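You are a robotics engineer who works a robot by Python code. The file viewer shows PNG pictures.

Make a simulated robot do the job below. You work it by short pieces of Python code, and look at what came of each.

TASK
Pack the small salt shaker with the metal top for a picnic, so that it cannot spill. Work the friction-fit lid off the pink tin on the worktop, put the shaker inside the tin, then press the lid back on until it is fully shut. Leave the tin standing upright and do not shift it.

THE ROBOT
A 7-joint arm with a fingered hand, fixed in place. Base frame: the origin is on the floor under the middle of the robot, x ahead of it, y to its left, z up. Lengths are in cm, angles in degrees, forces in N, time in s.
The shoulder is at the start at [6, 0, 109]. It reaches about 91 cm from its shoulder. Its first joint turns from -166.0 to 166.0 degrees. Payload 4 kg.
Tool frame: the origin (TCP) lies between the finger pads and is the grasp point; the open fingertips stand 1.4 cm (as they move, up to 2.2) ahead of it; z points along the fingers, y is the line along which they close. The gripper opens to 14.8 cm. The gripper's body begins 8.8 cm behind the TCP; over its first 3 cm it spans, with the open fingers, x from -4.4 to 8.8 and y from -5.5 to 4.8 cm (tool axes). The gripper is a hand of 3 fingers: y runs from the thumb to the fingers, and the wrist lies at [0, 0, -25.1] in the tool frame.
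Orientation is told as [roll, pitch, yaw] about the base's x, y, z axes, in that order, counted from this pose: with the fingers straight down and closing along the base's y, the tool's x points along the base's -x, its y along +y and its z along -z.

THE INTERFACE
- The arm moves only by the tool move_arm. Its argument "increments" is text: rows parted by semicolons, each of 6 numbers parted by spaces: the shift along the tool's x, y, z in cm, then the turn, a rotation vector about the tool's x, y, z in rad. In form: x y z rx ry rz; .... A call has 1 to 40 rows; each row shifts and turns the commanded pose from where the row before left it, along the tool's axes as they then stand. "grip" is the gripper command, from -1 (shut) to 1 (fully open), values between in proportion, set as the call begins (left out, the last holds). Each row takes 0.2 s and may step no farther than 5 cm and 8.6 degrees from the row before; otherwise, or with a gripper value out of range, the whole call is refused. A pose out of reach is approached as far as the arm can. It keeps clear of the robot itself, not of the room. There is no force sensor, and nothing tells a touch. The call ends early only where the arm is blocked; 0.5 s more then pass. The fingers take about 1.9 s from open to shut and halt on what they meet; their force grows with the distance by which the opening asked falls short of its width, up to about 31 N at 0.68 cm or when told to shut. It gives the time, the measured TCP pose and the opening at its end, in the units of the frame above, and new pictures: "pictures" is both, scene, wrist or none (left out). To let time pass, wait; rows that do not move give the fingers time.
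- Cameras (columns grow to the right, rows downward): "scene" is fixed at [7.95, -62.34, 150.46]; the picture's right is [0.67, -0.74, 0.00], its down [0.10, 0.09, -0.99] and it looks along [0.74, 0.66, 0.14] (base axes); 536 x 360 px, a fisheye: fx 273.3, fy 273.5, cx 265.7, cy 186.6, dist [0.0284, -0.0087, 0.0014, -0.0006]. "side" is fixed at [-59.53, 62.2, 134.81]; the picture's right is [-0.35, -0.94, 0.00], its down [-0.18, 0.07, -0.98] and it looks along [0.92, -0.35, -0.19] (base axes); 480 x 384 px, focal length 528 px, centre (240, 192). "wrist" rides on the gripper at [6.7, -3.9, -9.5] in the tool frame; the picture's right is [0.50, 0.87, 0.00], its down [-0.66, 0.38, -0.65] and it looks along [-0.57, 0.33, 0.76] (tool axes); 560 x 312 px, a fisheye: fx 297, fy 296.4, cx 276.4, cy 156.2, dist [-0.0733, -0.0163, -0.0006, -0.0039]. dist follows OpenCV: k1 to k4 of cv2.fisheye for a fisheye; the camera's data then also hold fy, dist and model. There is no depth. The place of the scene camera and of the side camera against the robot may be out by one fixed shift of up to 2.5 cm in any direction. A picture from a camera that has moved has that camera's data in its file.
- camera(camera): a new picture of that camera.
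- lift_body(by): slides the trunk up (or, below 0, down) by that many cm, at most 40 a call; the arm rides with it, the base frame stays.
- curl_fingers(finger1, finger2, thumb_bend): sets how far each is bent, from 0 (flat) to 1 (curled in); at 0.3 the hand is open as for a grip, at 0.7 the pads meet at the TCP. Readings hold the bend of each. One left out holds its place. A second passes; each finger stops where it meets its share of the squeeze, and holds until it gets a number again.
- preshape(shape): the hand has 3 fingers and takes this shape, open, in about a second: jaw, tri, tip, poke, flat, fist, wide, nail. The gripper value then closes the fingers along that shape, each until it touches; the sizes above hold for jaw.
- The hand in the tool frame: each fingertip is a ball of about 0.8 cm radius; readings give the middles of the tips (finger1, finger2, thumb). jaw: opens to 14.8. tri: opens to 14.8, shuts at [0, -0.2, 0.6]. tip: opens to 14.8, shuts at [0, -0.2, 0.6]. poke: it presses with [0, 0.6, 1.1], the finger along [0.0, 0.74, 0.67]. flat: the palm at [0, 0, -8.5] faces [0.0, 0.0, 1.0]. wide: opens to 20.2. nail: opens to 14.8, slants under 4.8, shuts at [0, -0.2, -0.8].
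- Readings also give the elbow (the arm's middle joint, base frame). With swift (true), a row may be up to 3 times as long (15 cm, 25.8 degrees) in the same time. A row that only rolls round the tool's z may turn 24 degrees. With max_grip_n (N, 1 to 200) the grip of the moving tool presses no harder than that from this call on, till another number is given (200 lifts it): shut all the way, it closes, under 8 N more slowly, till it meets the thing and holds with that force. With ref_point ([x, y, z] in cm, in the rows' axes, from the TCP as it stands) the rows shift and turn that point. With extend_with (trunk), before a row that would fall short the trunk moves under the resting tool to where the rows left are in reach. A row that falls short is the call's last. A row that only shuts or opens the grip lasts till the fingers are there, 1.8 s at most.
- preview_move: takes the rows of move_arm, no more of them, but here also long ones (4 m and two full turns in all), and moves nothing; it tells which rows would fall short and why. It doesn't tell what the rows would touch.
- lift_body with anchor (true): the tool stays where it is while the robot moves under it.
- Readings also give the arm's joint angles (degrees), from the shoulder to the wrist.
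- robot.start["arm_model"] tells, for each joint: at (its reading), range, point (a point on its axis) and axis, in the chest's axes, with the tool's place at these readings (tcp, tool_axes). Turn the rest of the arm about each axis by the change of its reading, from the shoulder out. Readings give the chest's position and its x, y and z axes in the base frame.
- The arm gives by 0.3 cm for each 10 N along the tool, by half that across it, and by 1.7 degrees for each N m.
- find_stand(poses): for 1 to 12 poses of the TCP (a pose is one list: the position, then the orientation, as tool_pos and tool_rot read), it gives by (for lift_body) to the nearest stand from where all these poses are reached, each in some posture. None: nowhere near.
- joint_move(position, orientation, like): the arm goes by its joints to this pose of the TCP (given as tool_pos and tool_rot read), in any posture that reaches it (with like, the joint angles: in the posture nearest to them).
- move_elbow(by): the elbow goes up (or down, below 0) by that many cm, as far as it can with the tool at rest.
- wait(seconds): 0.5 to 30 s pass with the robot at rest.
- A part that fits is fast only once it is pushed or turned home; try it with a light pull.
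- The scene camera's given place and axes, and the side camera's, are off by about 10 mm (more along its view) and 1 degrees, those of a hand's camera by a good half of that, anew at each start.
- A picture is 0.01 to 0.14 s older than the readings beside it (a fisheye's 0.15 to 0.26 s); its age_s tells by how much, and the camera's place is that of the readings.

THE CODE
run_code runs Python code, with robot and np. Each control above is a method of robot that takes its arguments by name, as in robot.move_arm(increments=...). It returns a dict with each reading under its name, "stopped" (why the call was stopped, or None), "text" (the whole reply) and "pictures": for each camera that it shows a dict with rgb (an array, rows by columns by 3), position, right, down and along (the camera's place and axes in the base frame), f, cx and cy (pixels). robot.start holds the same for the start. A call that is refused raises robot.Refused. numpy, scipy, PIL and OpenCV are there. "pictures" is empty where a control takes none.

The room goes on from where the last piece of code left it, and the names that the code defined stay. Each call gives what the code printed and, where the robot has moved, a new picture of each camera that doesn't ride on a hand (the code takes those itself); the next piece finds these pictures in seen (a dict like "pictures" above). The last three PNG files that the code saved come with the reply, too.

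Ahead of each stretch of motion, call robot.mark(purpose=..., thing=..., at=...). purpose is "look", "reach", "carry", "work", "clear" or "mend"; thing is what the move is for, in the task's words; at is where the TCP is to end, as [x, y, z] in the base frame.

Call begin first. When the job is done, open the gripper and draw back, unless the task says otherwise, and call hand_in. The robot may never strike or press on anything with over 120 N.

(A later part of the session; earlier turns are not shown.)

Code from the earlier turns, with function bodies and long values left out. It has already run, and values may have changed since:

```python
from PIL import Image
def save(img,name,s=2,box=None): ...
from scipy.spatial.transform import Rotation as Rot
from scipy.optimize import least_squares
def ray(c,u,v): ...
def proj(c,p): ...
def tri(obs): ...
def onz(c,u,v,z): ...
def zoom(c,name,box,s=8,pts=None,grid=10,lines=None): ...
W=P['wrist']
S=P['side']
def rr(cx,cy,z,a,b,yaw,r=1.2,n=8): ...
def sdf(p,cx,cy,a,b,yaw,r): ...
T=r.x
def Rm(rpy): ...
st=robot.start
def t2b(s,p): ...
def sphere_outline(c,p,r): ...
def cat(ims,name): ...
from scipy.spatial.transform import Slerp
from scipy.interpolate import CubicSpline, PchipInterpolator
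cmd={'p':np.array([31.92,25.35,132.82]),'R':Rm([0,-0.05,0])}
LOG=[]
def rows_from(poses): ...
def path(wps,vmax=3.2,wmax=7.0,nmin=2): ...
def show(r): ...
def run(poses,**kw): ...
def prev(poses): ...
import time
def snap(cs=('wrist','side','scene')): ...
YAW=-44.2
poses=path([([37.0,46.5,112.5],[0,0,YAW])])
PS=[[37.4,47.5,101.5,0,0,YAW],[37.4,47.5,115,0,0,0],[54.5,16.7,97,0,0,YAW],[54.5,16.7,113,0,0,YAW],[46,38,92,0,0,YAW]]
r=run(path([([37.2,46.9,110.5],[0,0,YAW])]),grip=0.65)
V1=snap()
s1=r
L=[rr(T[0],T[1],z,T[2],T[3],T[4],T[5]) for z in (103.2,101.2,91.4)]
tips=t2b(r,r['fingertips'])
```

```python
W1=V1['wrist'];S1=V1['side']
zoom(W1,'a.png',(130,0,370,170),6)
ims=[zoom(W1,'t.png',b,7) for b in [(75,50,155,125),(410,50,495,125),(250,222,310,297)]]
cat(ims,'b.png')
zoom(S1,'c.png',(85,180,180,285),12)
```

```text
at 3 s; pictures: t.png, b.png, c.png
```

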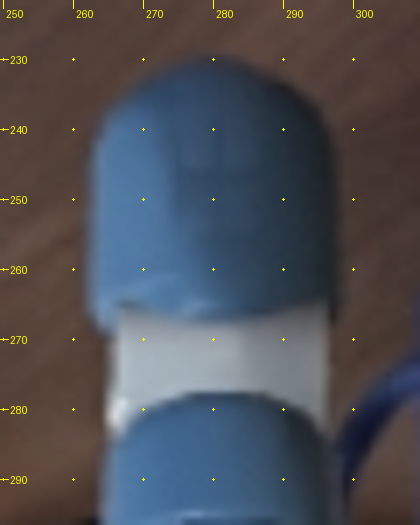

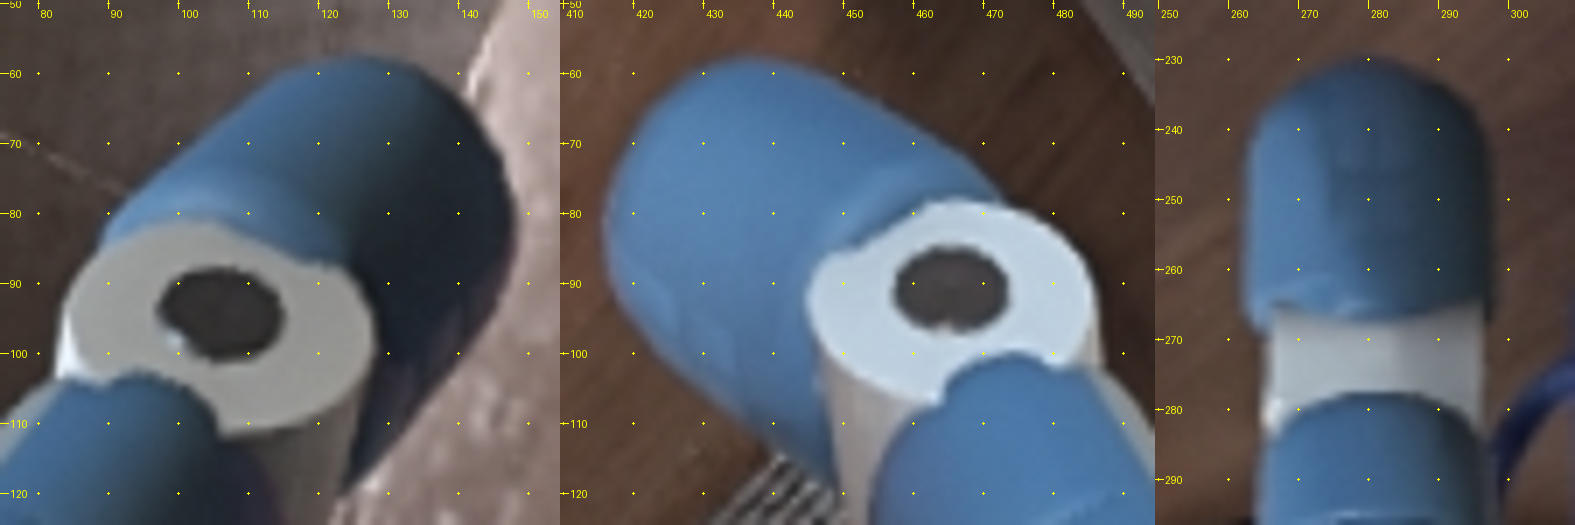

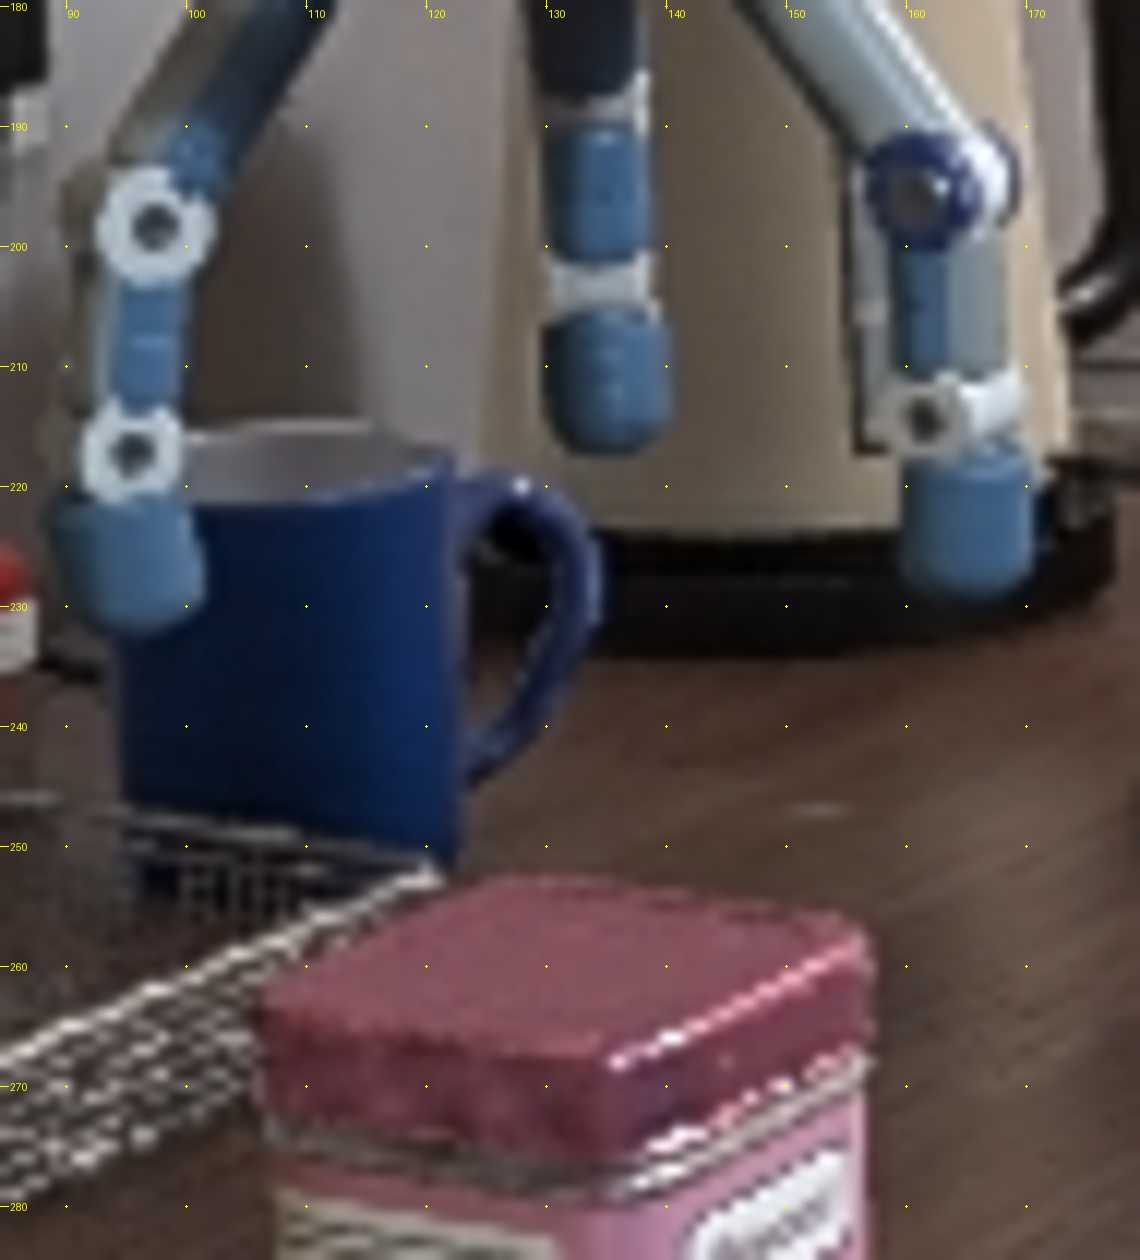

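View /workdir/runs/start0/a.png

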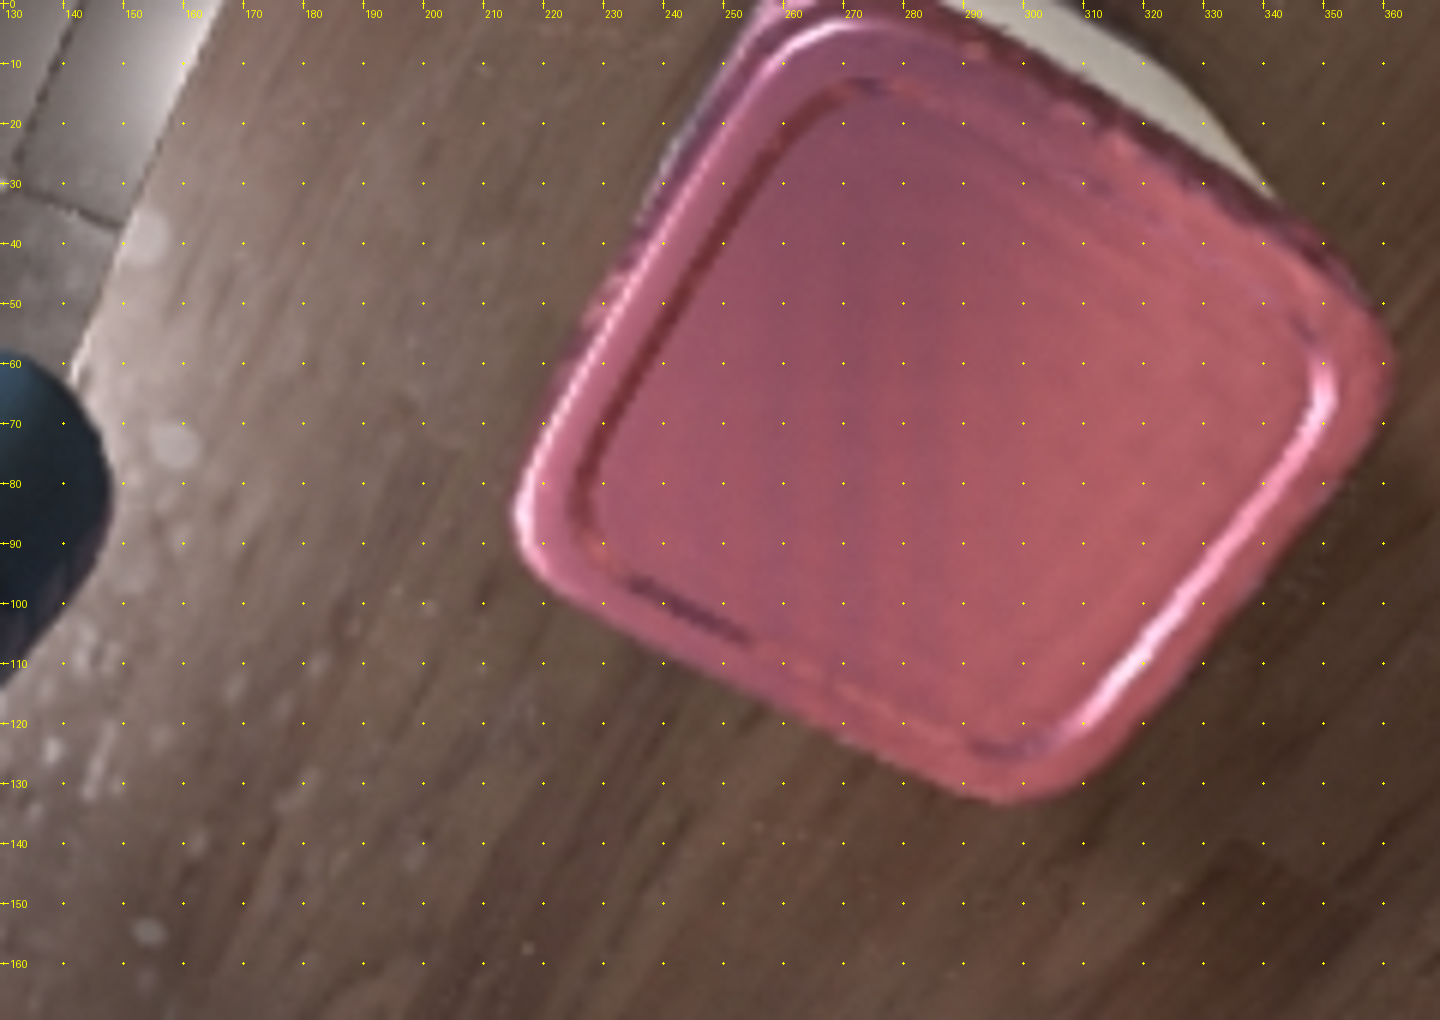

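```python
def corr(c,x):
    B=np.array([c['right'],c['down'],c['along']]).T
    B2=B@Rot.from_rotvec(np.radians(x[3:6])).as_matrix()
    d=dict(c);d['position']=np.array(c['position'])+B@x[:3];d['right'],d['down'],d['along']=B2.T
    return d
w0=lambda a,b:(a/2.5-.3,b/2.5-.3)
s0=lambda a,b:(60+a/4-.4,170+b/4-.4)
VIEW={'W0':(W,'w'),'W1':(W1,'w'),'S':(S,'s')}
PTS=[dict(W0=w0(740,114),W1=(158.5,73.5),S=s0(576,540)),
dict(W0=w0(783,77),W1=(153,39),S=s0(579,573)),
dict(W0=w0(597,190),W1=(154.3,154.8),S=s0(622,457)),
dict(W0=w0(1071,62),S=s0(268,779)),
dict(W0=w0(518,487),S=(152.5,247)),
dict(W0=w0(668,473),W1=(315,246),S=(120.5,252.5)),
dict(W1=(106,94.3),S=(161.5,214.4)),dict(W1=(465.5,91),S=(95.4,217.2)),
dict(W1=(53,165),S=(161.3,195.7)),dict(W1=(506.3,163.3),S=(97.3,198.5))]
NT=5
LID={'W0':[(375,89),(385,87),(393,86.2),(397.5,88),(399.5,95),(400.3,105),(400.5,115),(399,121),(394,124.5),(385,126.7),(375,128.8),(364,130.3),(360,128.5),(358,121),(356.5,110),(355.5,100)],
'W1':[(215,87),(217,93),(223,99),(240,108.3),(260,118),(280,127.7),(296,133.3),(305,132),(313,126.5),(330,108),(345,89),(357,73),(361.3,62),(358,53),(345,42),(325,28),(300,13),(280,3.5),(270,2),(259,8),(248,22),(235,44),(222,67)],
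'S':[(107,262),(112,258.7),(118,255),(127,252.5),(135,252.8),(145,254.3),(154,255.7),(150,261),(141,265.7),(130,267.3),(120,266),(112,264.5)]}
# outline points of the tip balls
TIPO=[('W1',s1,2,[(120,58.5),(127,57.7),(135,60),(142,66),(146.5,74),(148,82),(146,92)]),
('W1',s1,0,[(443,58.5),(436,57.8),(428,60),(421,66),(417,74),(415.7,82),(418,92)]),
('W1',s1,1,[(263,241),(267,235),(273,231.5),(279.5,229.7),(287,231.7),(293,236),(297,243)]),
('W0',st,2,[(95,48.5),(102,47.8),(110,50.5),(116,56),(120,63),(121.5,70)]),
('W0',st,0,[(467,51),(460,50),(452,52),(445,58),(441,65),(440,72)]),
('W0',st,1,[(264.5,253),(268,247),(274,243),(281,241.7),(288,244),(294,250)]),
('S',s1,0,[(91.5,230),(95.7,232.3),(100.5,230)]),('S',s1,1,[(130.5,214.5),(135,217.4),(139.7,214.5)]),('S',s1,2,[(160.3,227),(165.3,229.5),(170,227)]),
('S',st,1,[(212,101),(216.5,104.5),(221,101)]),('S',st,0,[(238.5,102),(243.7,105.7),(249,102)]),('S',st,2,[(286.2,101),(291,104.7),(295.8,101)])]
def unpack(x):
    return dict(w=x[:6],s=x[6:12],T=x[12:18],tip=x[18:21],zt=x[21],pts=x[22:].reshape(-1,3))
def res(x):
    u=unpack(x);cam={k:corr(c,u[t]) for k,(c,t) in VIEW.items()};o=[]
    o+=list(u['w'][:3]/0.4)+list(u['w'][3:]/0.45)+list(u['s'][:3]/1.2)+list(u['s'][3:]/0.7)
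    for i,ob in enumerate(PTS):
        for k,uv in ob.items(): o+=list((proj(cam[k],u['pts'][i])[0]-uv)/0.7)
        if i<NT:o.append((u['pts'][i][2]-u['zt'])/0.03)
    cx,cy,z,a,yaw,r=u['T']
    for k,pl in LID.items():
        q=np.array([onz(cam[k],*uv,z) for uv in pl]);sg={'W0':.15,'S':.4}.get(k,.07)
        o+=list(sdf(q,cx,cy,a,a,yaw,r)/sg)
    for k,s,i,pl in TIPO:
        t=np.array(s['fingertips'][i],float);n=t[:2]/np.linalg.norm(t[:2]);t[:2]+=n*u['tip'][0];t[2]+=u['tip'][1]
        p=t2b(s,t)[0]
        for uv in pl:
            oo,d=ray(cam[k],*uv);o.append((np.linalg.norm(np.cross(p-oo,d))-u['tip'][2])/0.15)
    o+=[u['tip'][0]/.4,u['tip'][1]/.7]
    return np.array(o)
x0=np.r_[np.zeros(12),37.4,47.5,103,7.6,-44,1.3,0,0,.9,91.3,np.concatenate([tri([(VIEW[k][0],*uv) for k,uv in ob.items()])[0] for ob in PTS])]
sol=least_squares(res,x0);U=unpack(sol.x)
np.set_printoptions(suppress=True,precision=2,linewidth=160)
print(U,sol.cost,len(sol.fun));print(np.sqrt(np.diag(np.linalg.inv(sol.jac.T@sol.jac)))[:22]);print(sol.fun)
b2t=lambda s,p:(np.atleast_2d(p)-np.array(s['tool_pos']))@Rm(s['tool_rot'])
print(b2t(s1,U['pts'][6:10]))
```

```text
{'w': array([-0.37, -0.08,  0.09,  0.61,  0.48,  0.16]), 's': array([-0.37,  0.83, -0.69,  0.21,  0.31,  0.09]), 'T': array([ 37.04,  47.52, 102.82,   7.54, -45.11,   1.43]), 'tip': array([ 0.21, -0.6 ,  1.01]), 'zt': np.float64(91.09780623363177), 'pts': array([[ 38.2 ,  33.07,  91.1 ],
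       [ 34.1 ,  34.14,  91.1 ],
       [ 48.84,  26.96,  91.1 ],
       [ 19.18,  51.76,  91.11],
       [ 83.04,  34.16,  91.1 ],
       [ 70.1 ,  45.  ,  94.39],
       [ 31.68,  42.58, 112.46],
       [ 34.4 ,  53.99, 112.27],
       [ 31.67,  42.6 , 115.84],
       [ 34.53,  53.51, 115.67]])} 15.340464116665922 175
[0.05 0.22 0.26 0.11 0.11 0.17 0.37 0.43 0.27 0.17 0.21 0.13 0.06 0.04 0.35 0.05 0.64 0.09 0.05 0.34 0.05 0.35]
[-0.92 -0.21  0.21  1.36  1.08  0.35 -0.31  0.69 -0.58  0.3   0.44  0.13  0.52 -0.51 -0.35  0.55 -0.62  0.07 -0.09  0.51 -0.41 -0.18  0.5  -0.31  0.27 -0.02
  0.31 -0.59  0.03  0.46 -0.11 -0.28 -0.08 -0.52  0.39  0.09  0.88  0.24  0.24  0.07  0.23 -0.35 -0.05  0.04  0.39 -0.31 -0.28 -0.23 -0.1   0.12 -0.06  0.51
 -0.48 -0.03 -0.01 -0.1  -0.08 -0.01  0.01 -0.04  0.08 -0.09 -0.06 -0.33 -0.52  0.48  0.78  0.35  0.31 -0.13  0.46  0.47  0.42  0.06  0.52  0.67  0.57  0.71
  0.39  0.63  0.41 -0.15  0.02 -0.52  0.11  0.1  -0.05 -0.19 -0.3  -1.03  0.39 -0.05 -0.74  0.31 -0.35 -0.46  0.21  0.02 -0.38  0.76 -0.43 -0.15 -0.34 -0.46
 -0.49 -0.05  0.91  0.43  0.37  0.31  0.23 -0.21 -0.14  0.1   0.44  0.18 -0.4  -0.36 -0.34 -0.27  0.01  0.3   0.49  0.07 -0.   -0.07 -0.13 -0.09  0.05  0.08
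 -0.45 -0.33 -0.26  0.19  0.31  0.59  0.87  0.08 -0.09 -0.33 -0.42 -0.24 -0.02  0.45  0.33  0.23  0.21  0.42  0.47 -0.27 -0.45 -0.55 -0.43 -0.41 -0.18  0.62
  0.84  0.09  0.95  0.48 -0.62 -0.07 -0.5  -0.03 -0.3   0.32 -0.34 -0.84 -0.2   0.25 -0.25  0.46  0.03  0.52 -0.86]
[[ 0.76 -6.93 -2.01]
 [ 6.73  3.16 -1.85]
 [ 0.77 -6.94 -5.39]
 [ 6.29  2.9  -5.24]]
at 3 s; pictures: none, as the robot has not moved
```

```python
YAW=-45.1
def cw(c): return corr(c,U['w'])
def cs(c): return corr(c,U['s'])
def tinlines(U,zs=None):
    cx,cy,z,a,yaw,r=U['T']
    return [rr(cx,cy,zz,a,a,yaw,r) for zz in (zs or (z,z-1.85,U['zt']))]
r=run(path([([37.5,47.8,107],[0,0,YAW]),([37.52,47.85,102.1],[0,0,YAW])],vmax=2.2),grip=0.45)
V2=snap();s2=r
zoom(cw(V2['wrist']),'a.png',(0,0,560,312),3,lines=tinlines(U),grid=20)
zoom(cs(V2['side']),'b.png',(80,215,190,335),9,lines=tinlines(U))
```

```text
{'stopped': None, 'time': 4.6, 'tool_pos': [37.78, 47.76, 102.16], 'tool_rot': [-0.2, -0.1, -45.1], 'gripper_width': 10.38, 'bend': [0.42, 0.42, 0.42], 'fingertips': [[5.29, 3.04, 0.61], [-5.36, 3.0, 0.62], [0.02, -6.2, 0.68]], 'joint angles': [-71.8, 44.6, -29.5, 62.5, 20.6, 77.9, 0.2], 'elbow': [15.87, 24.05, 130.86], 'trunk travel left (down, up)': [-52.5, 6.5]}
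cmd [ 37.52  47.85 102.1 ]
at 5 s; pictures: scene, side, a.png, b.png
```

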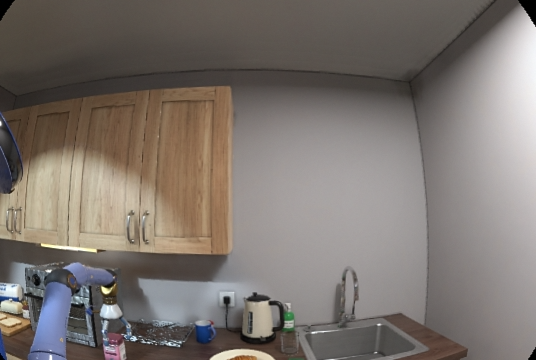

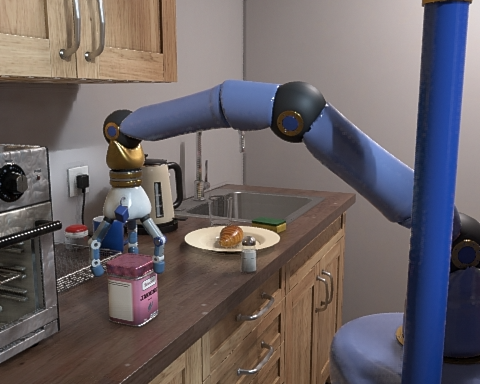

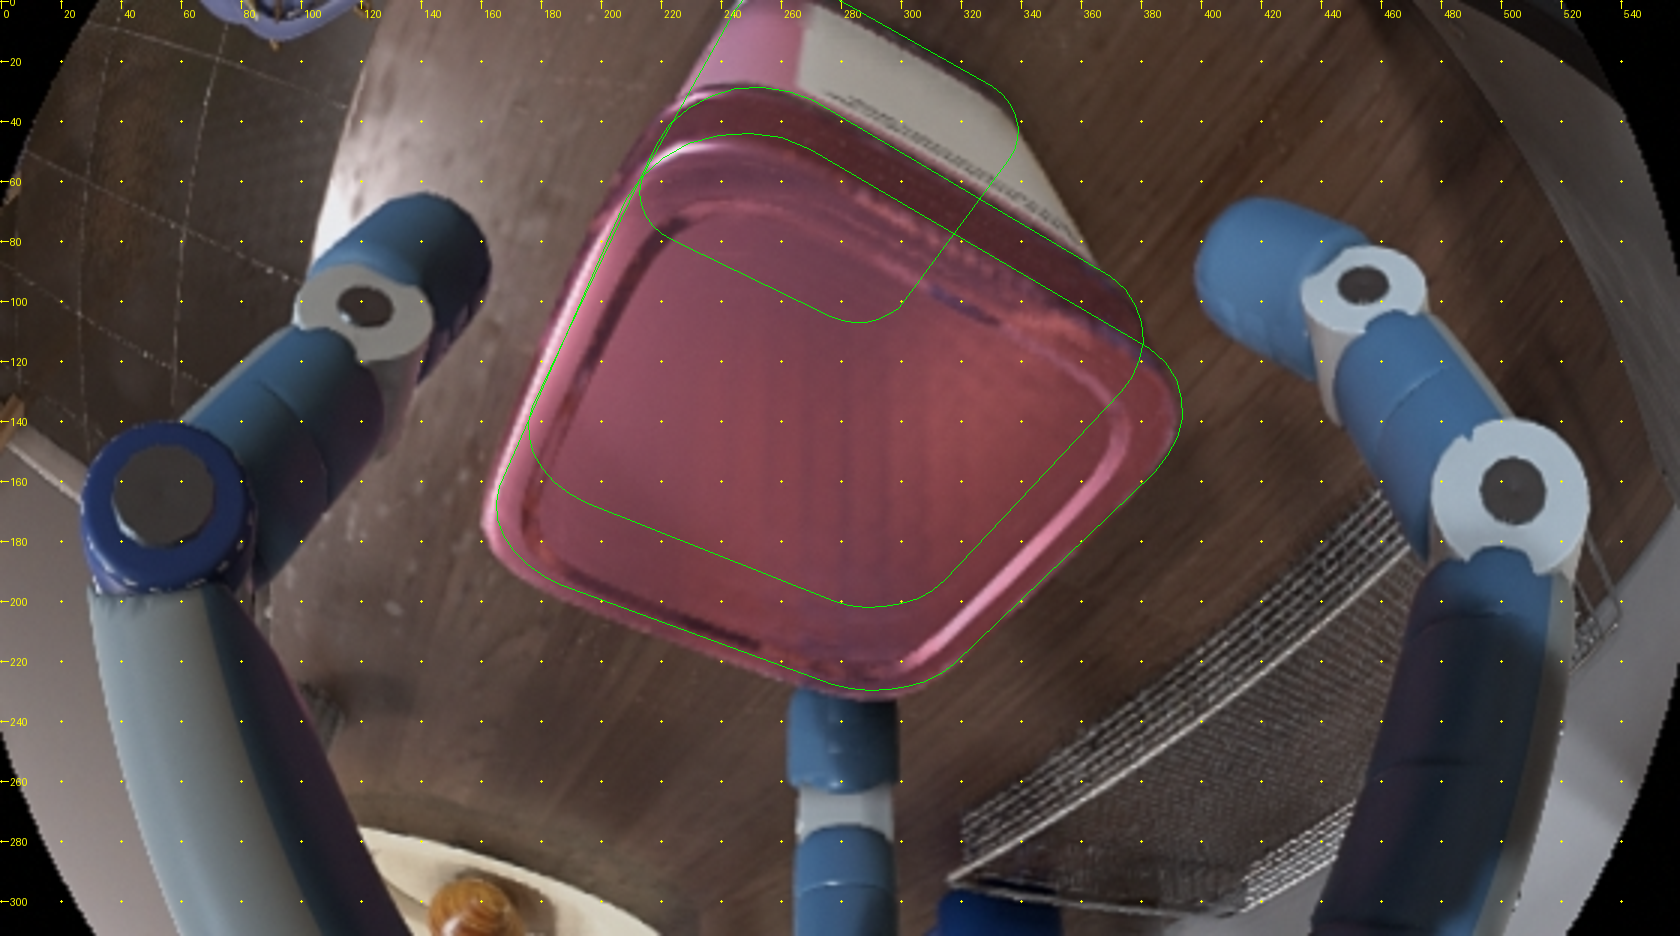

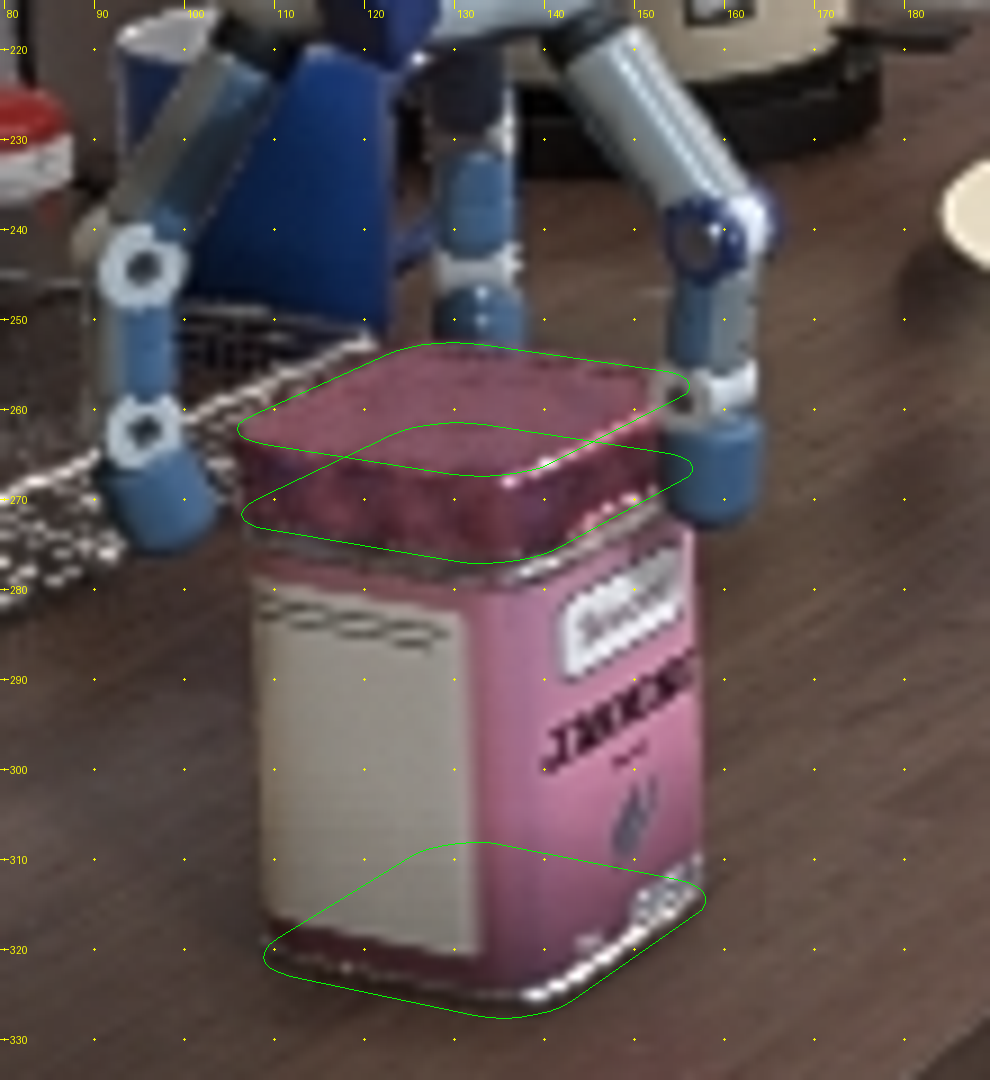

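```python
def hold(n=1): return [(cmd['p'].copy(),cmd['R'].copy())]*n
r=run(hold(1),grip=-1,max_grip_n=22)
V3=snap();s3=r
def views(V,box=(80,215,190,335),lines=True):
    L=tinlines(U) if lines is True else lines
    zoom(cw(V['wrist']),'a.png',(0,0,560,312),3,lines=L,grid=20)
    zoom(cs(V['side']),'b.png',box,int(min(1100/(box[3]-box[1]),1500/(box[2]-box[0]))),lines=L)
views(V3)
```

```text
{'stopped': None, 'time': 5.9, 'tool_pos': [37.79, 47.79, 102.15], 'tool_rot': [-0.2, -0.1, -45.1], 'gripper_width': 8.58, 'bend': [0.47, 0.48, 0.46], 'fingertips': [[4.45, 2.5, 0.57], [-4.18, 2.33, 0.64], [-0.01, -5.22, 0.65]], 'joint angles': [-71.8, 44.6, -29.5, 62.4, 20.6, 77.9, 0.3], 'elbow': [15.87, 24.05, 130.86], 'trunk travel left (down, up)': [-52.5, 6.5]}
cmd [ 37.52  47.85 102.1 ]
at 6 s; pictures: scene, side, a.png, b.png
```

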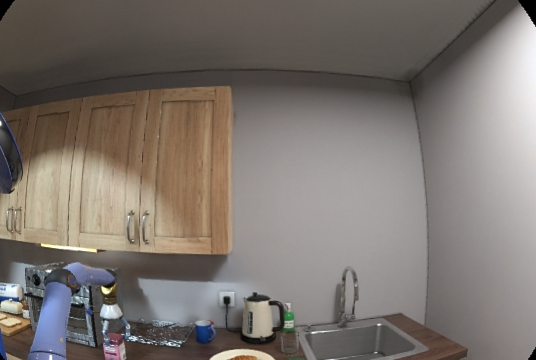

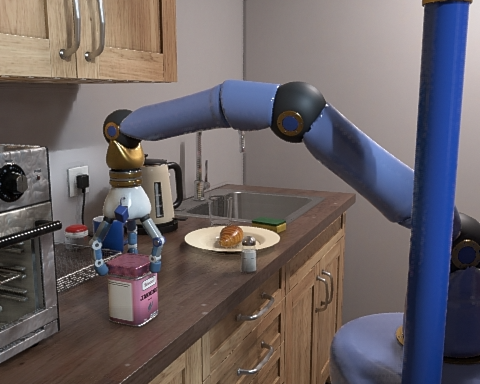

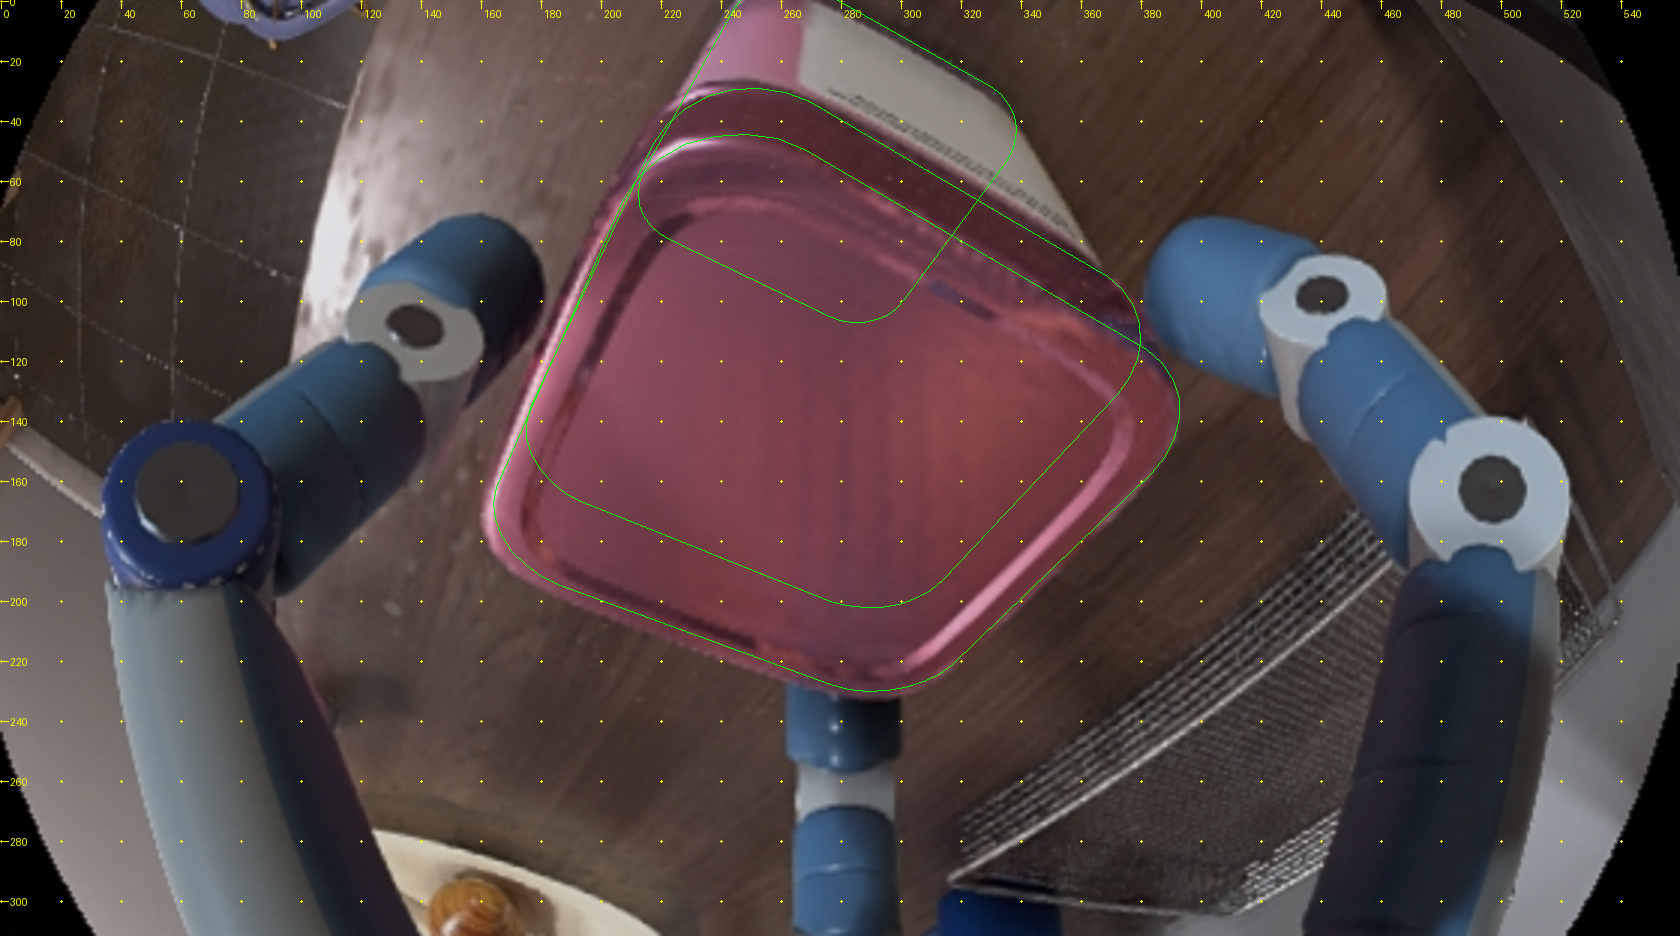

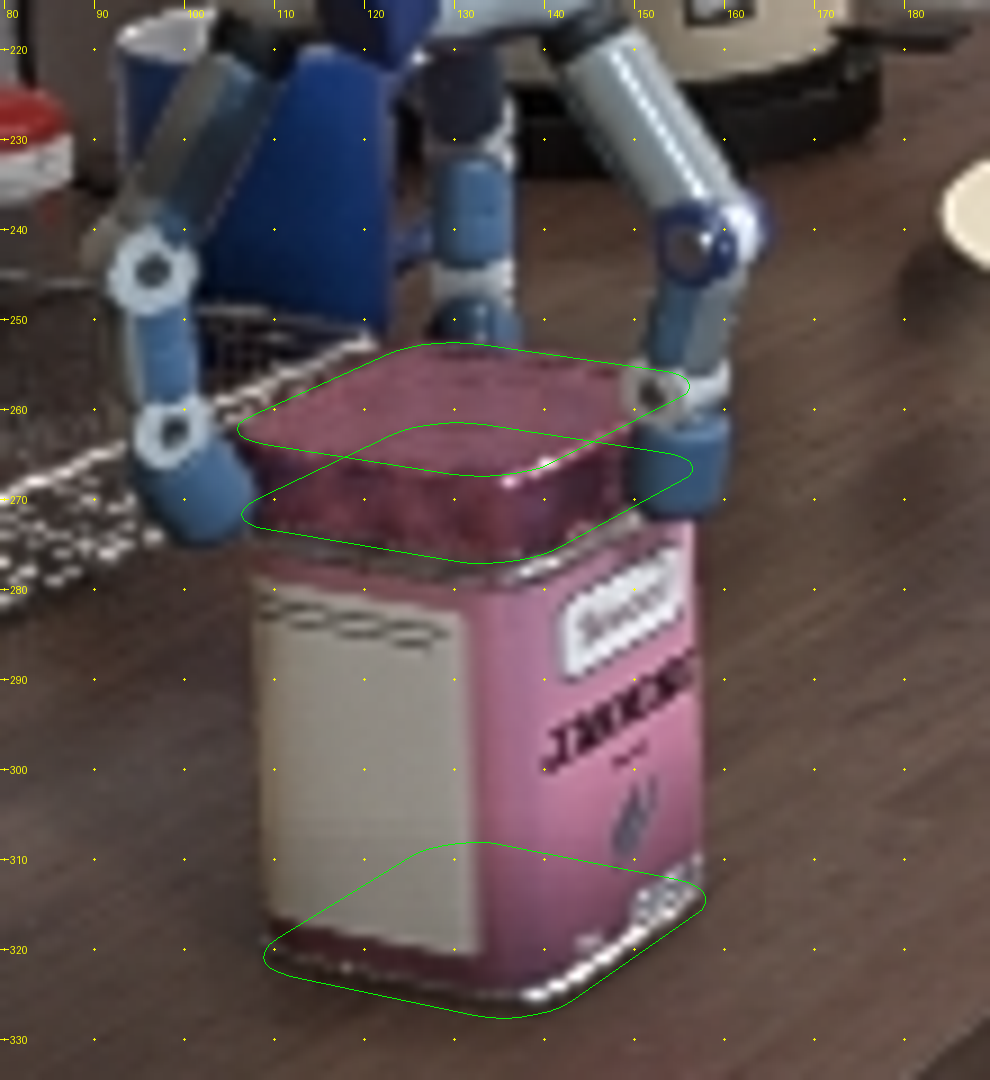

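```python
G0=cmd['p'].copy();RG=cmd['R'].copy()
robot.mark(purpose='work',thing='lid of the pink tin',at=list(G0+[0,0,3.5]))
r=run([(G0+[0,0,dz],RG) for dz in (0.2,0.45,0.7,1.0)])
V4=snap();s4=r
views(V4)
```

```text
{'stopped': None, 'time': 7.2, 'tool_pos': [37.64, 47.84, 103.05], 'tool_rot': [-0.2, -0.1, -45.1], 'gripper_width': 8.43, 'bend': [0.48, 0.48, 0.47], 'fingertips': [[4.3, 2.53, 0.57], [-4.18, 2.33, 0.64], [-0.01, -5.22, 0.65]], 'joint angles': [-71.7, 44.2, -29.5, 61.4, 20.3, 79.3, 0.6], 'elbow': [15.81, 23.88, 130.91], 'trunk travel left (down, up)': [-52.5, 6.5]}
cmd [ 37.52  47.85 103.1 ]
at 7 s; pictures: scene, side, a.png, b.png
```

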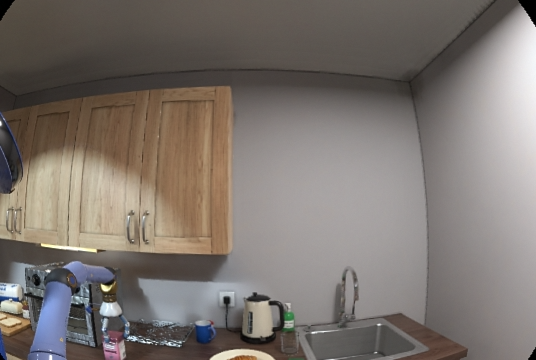

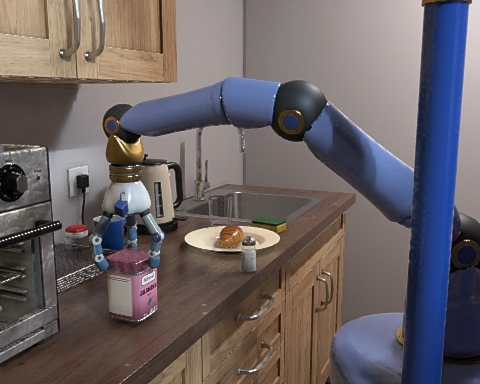

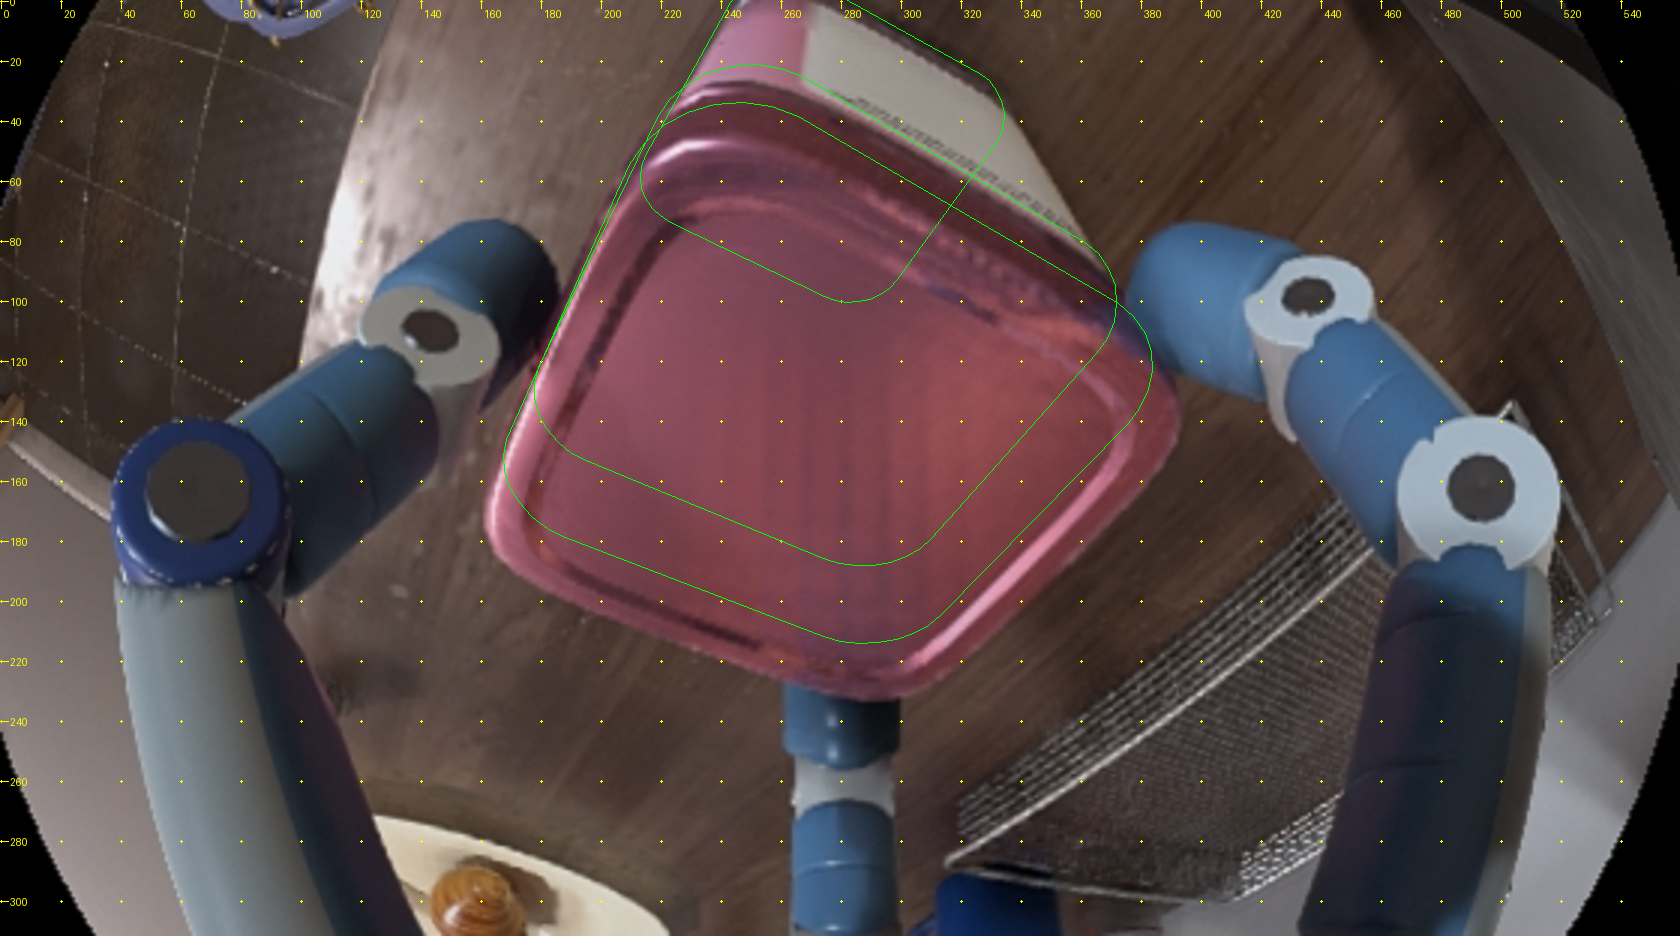

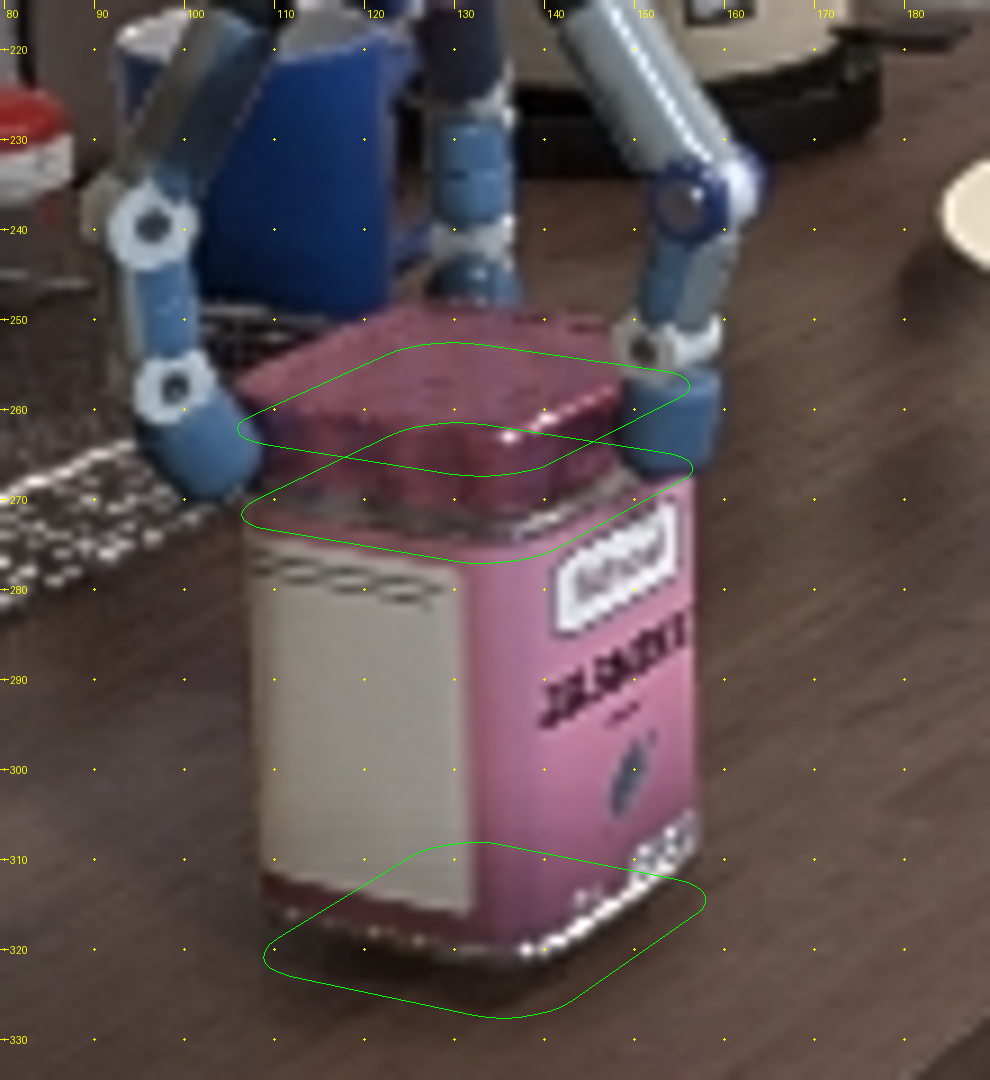

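```python
def pivot(p,R,pt,axis,deg):
    Q=R@Rot.from_rotvec(np.radians(deg)*np.array(axis,float)).as_matrix()
    return (p+R@np.array(pt)-Q@np.array(pt),Q)
robot.mark(purpose='work',thing='lid of the pink tin',at=list(G0+[0,0,-0.1]))
Gp=G0+[0,0,-0.4]
poses=[(G0+[0,0,dz],RG) for dz in (0.6,0.2,-0.15,-0.4)]+[pivot(Gp,RG,[0,3.2,0.3],[1,0,0],a) for a in (1,2,3,4,5)]
r=run(poses,max_grip_n=31)
time.sleep(0.4)
V5=snap();s5=r
views(V5)
```

```text
{'stopped': None, 'time': 9.5, 'tool_pos': [37.89, 48.01, 102.13], 'tool_rot': [-4.5, -0.1, -44.8], 'gripper_width': 8.25, 'bend': [0.47, 0.48, 0.47], 'fingertips': [[4.3, 2.53, 0.57], [-4.2, 2.56, 0.58], [0.07, -4.91, 0.58]], 'joint angles': [-68.7, 49.0, -28.1, 53.7, 21.1, 85.9, 1.0], 'elbow': [17.61, 24.91, 128.07], 'trunk travel left (down, up)': [-52.5, 6.5]}
cmd [ 37.55  47.88 101.98]
at 9 s; pictures: scene, side, a.png, b.png
```

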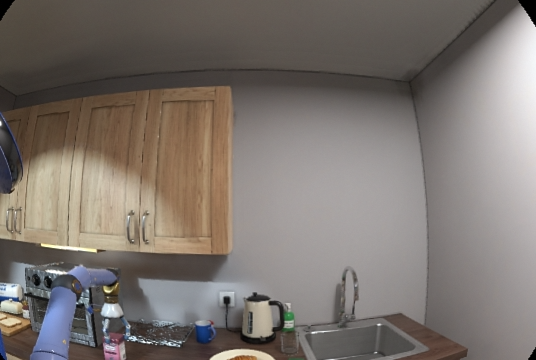

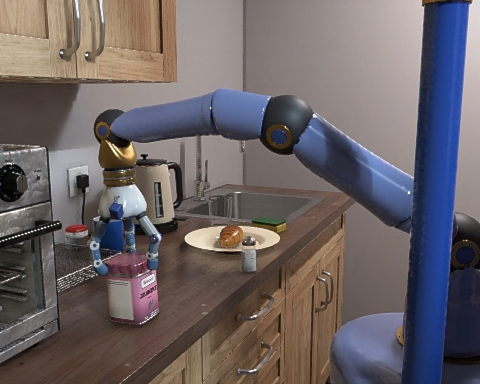

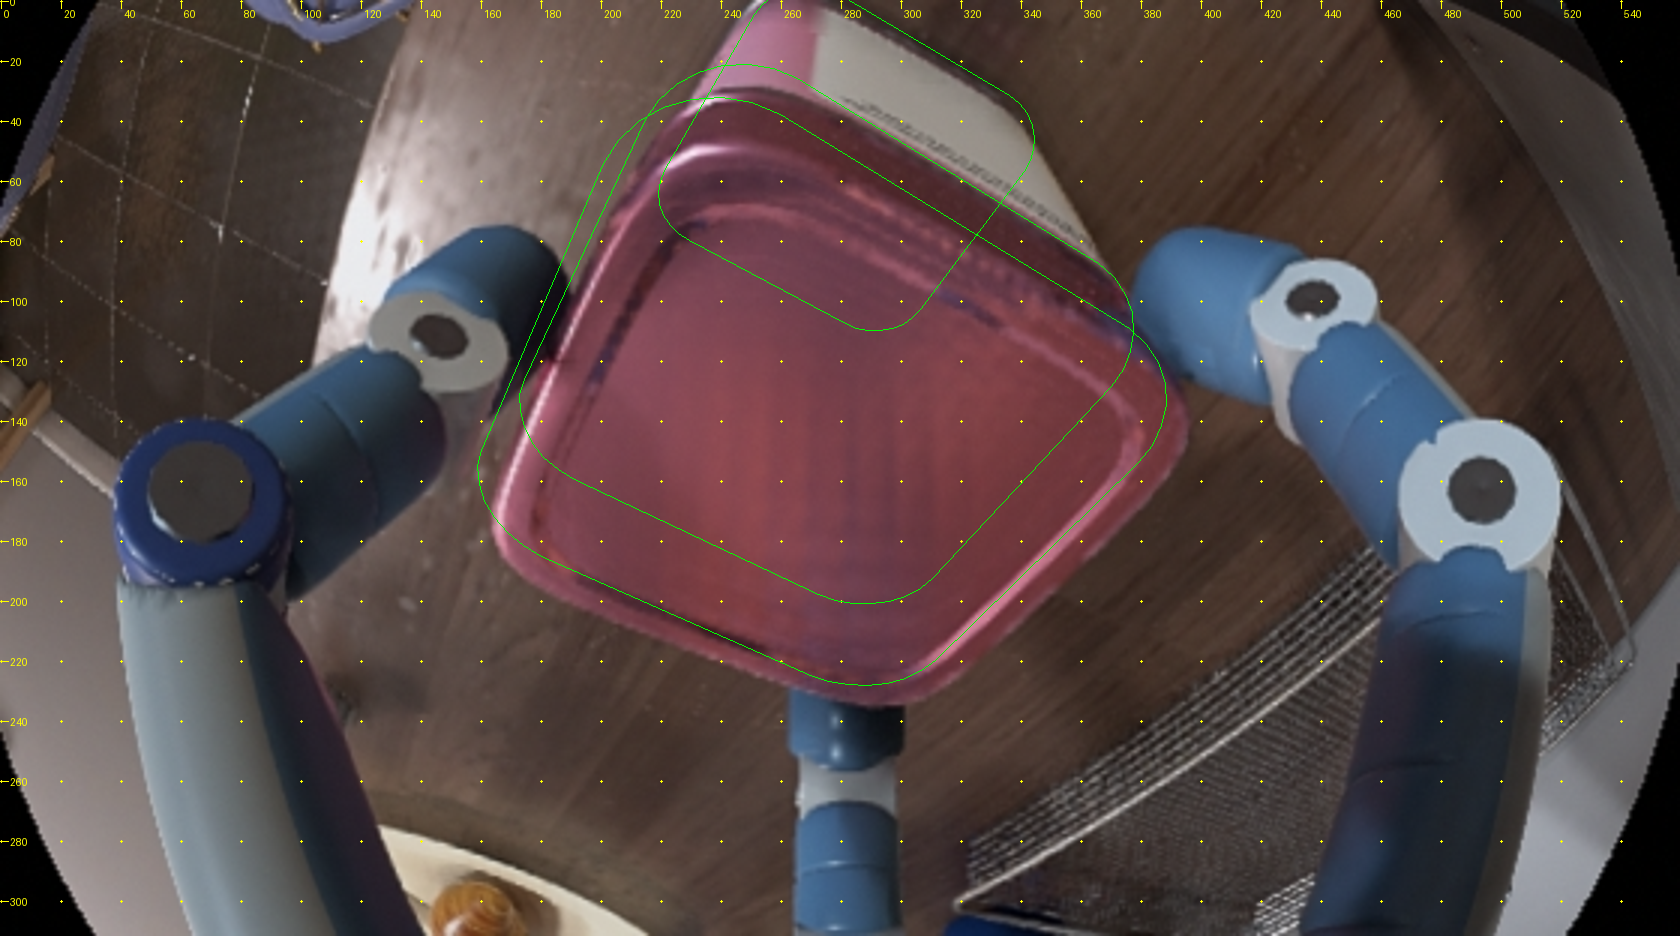

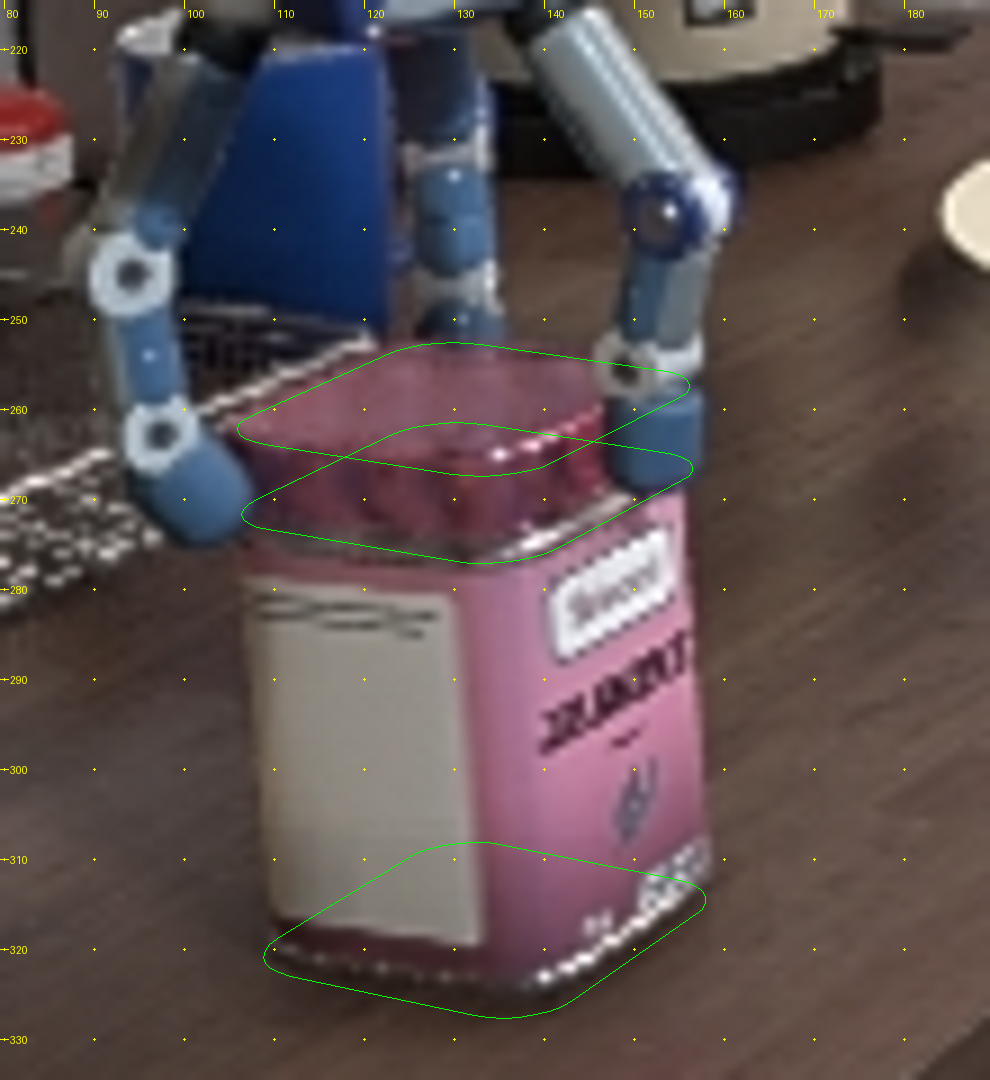

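```python
V5b=snap()
ims=[zoom(V['wrist'],'t.png',(205,0,305,75),8,grid=10) for V in (V2,V4)]
cat(ims,'t1.png')
ims=[zoom(V['wrist'],'t.png',(205,0,305,75),8,grid=10) for V in (V5,V5b)]
cat(ims,'t2.png')
a,b=Image.open('t1.png'),Image.open('t2.png');im=Image.new('RGB',(a.width,a.height*2));im.paste(a,(0,0));im.paste(b,(0,a.height));im.save('a.png')
ims=[zoom(V['side'],'t.png',(100,245,165,330),8,grid=10) for V in (V2,V4,V5b)]
cat(ims,'b.png')
import os
for f in ('t.png','t1.png','t2.png'): os.remove(f)
```

```text
at 9 s; pictures: a.png, b.png
```

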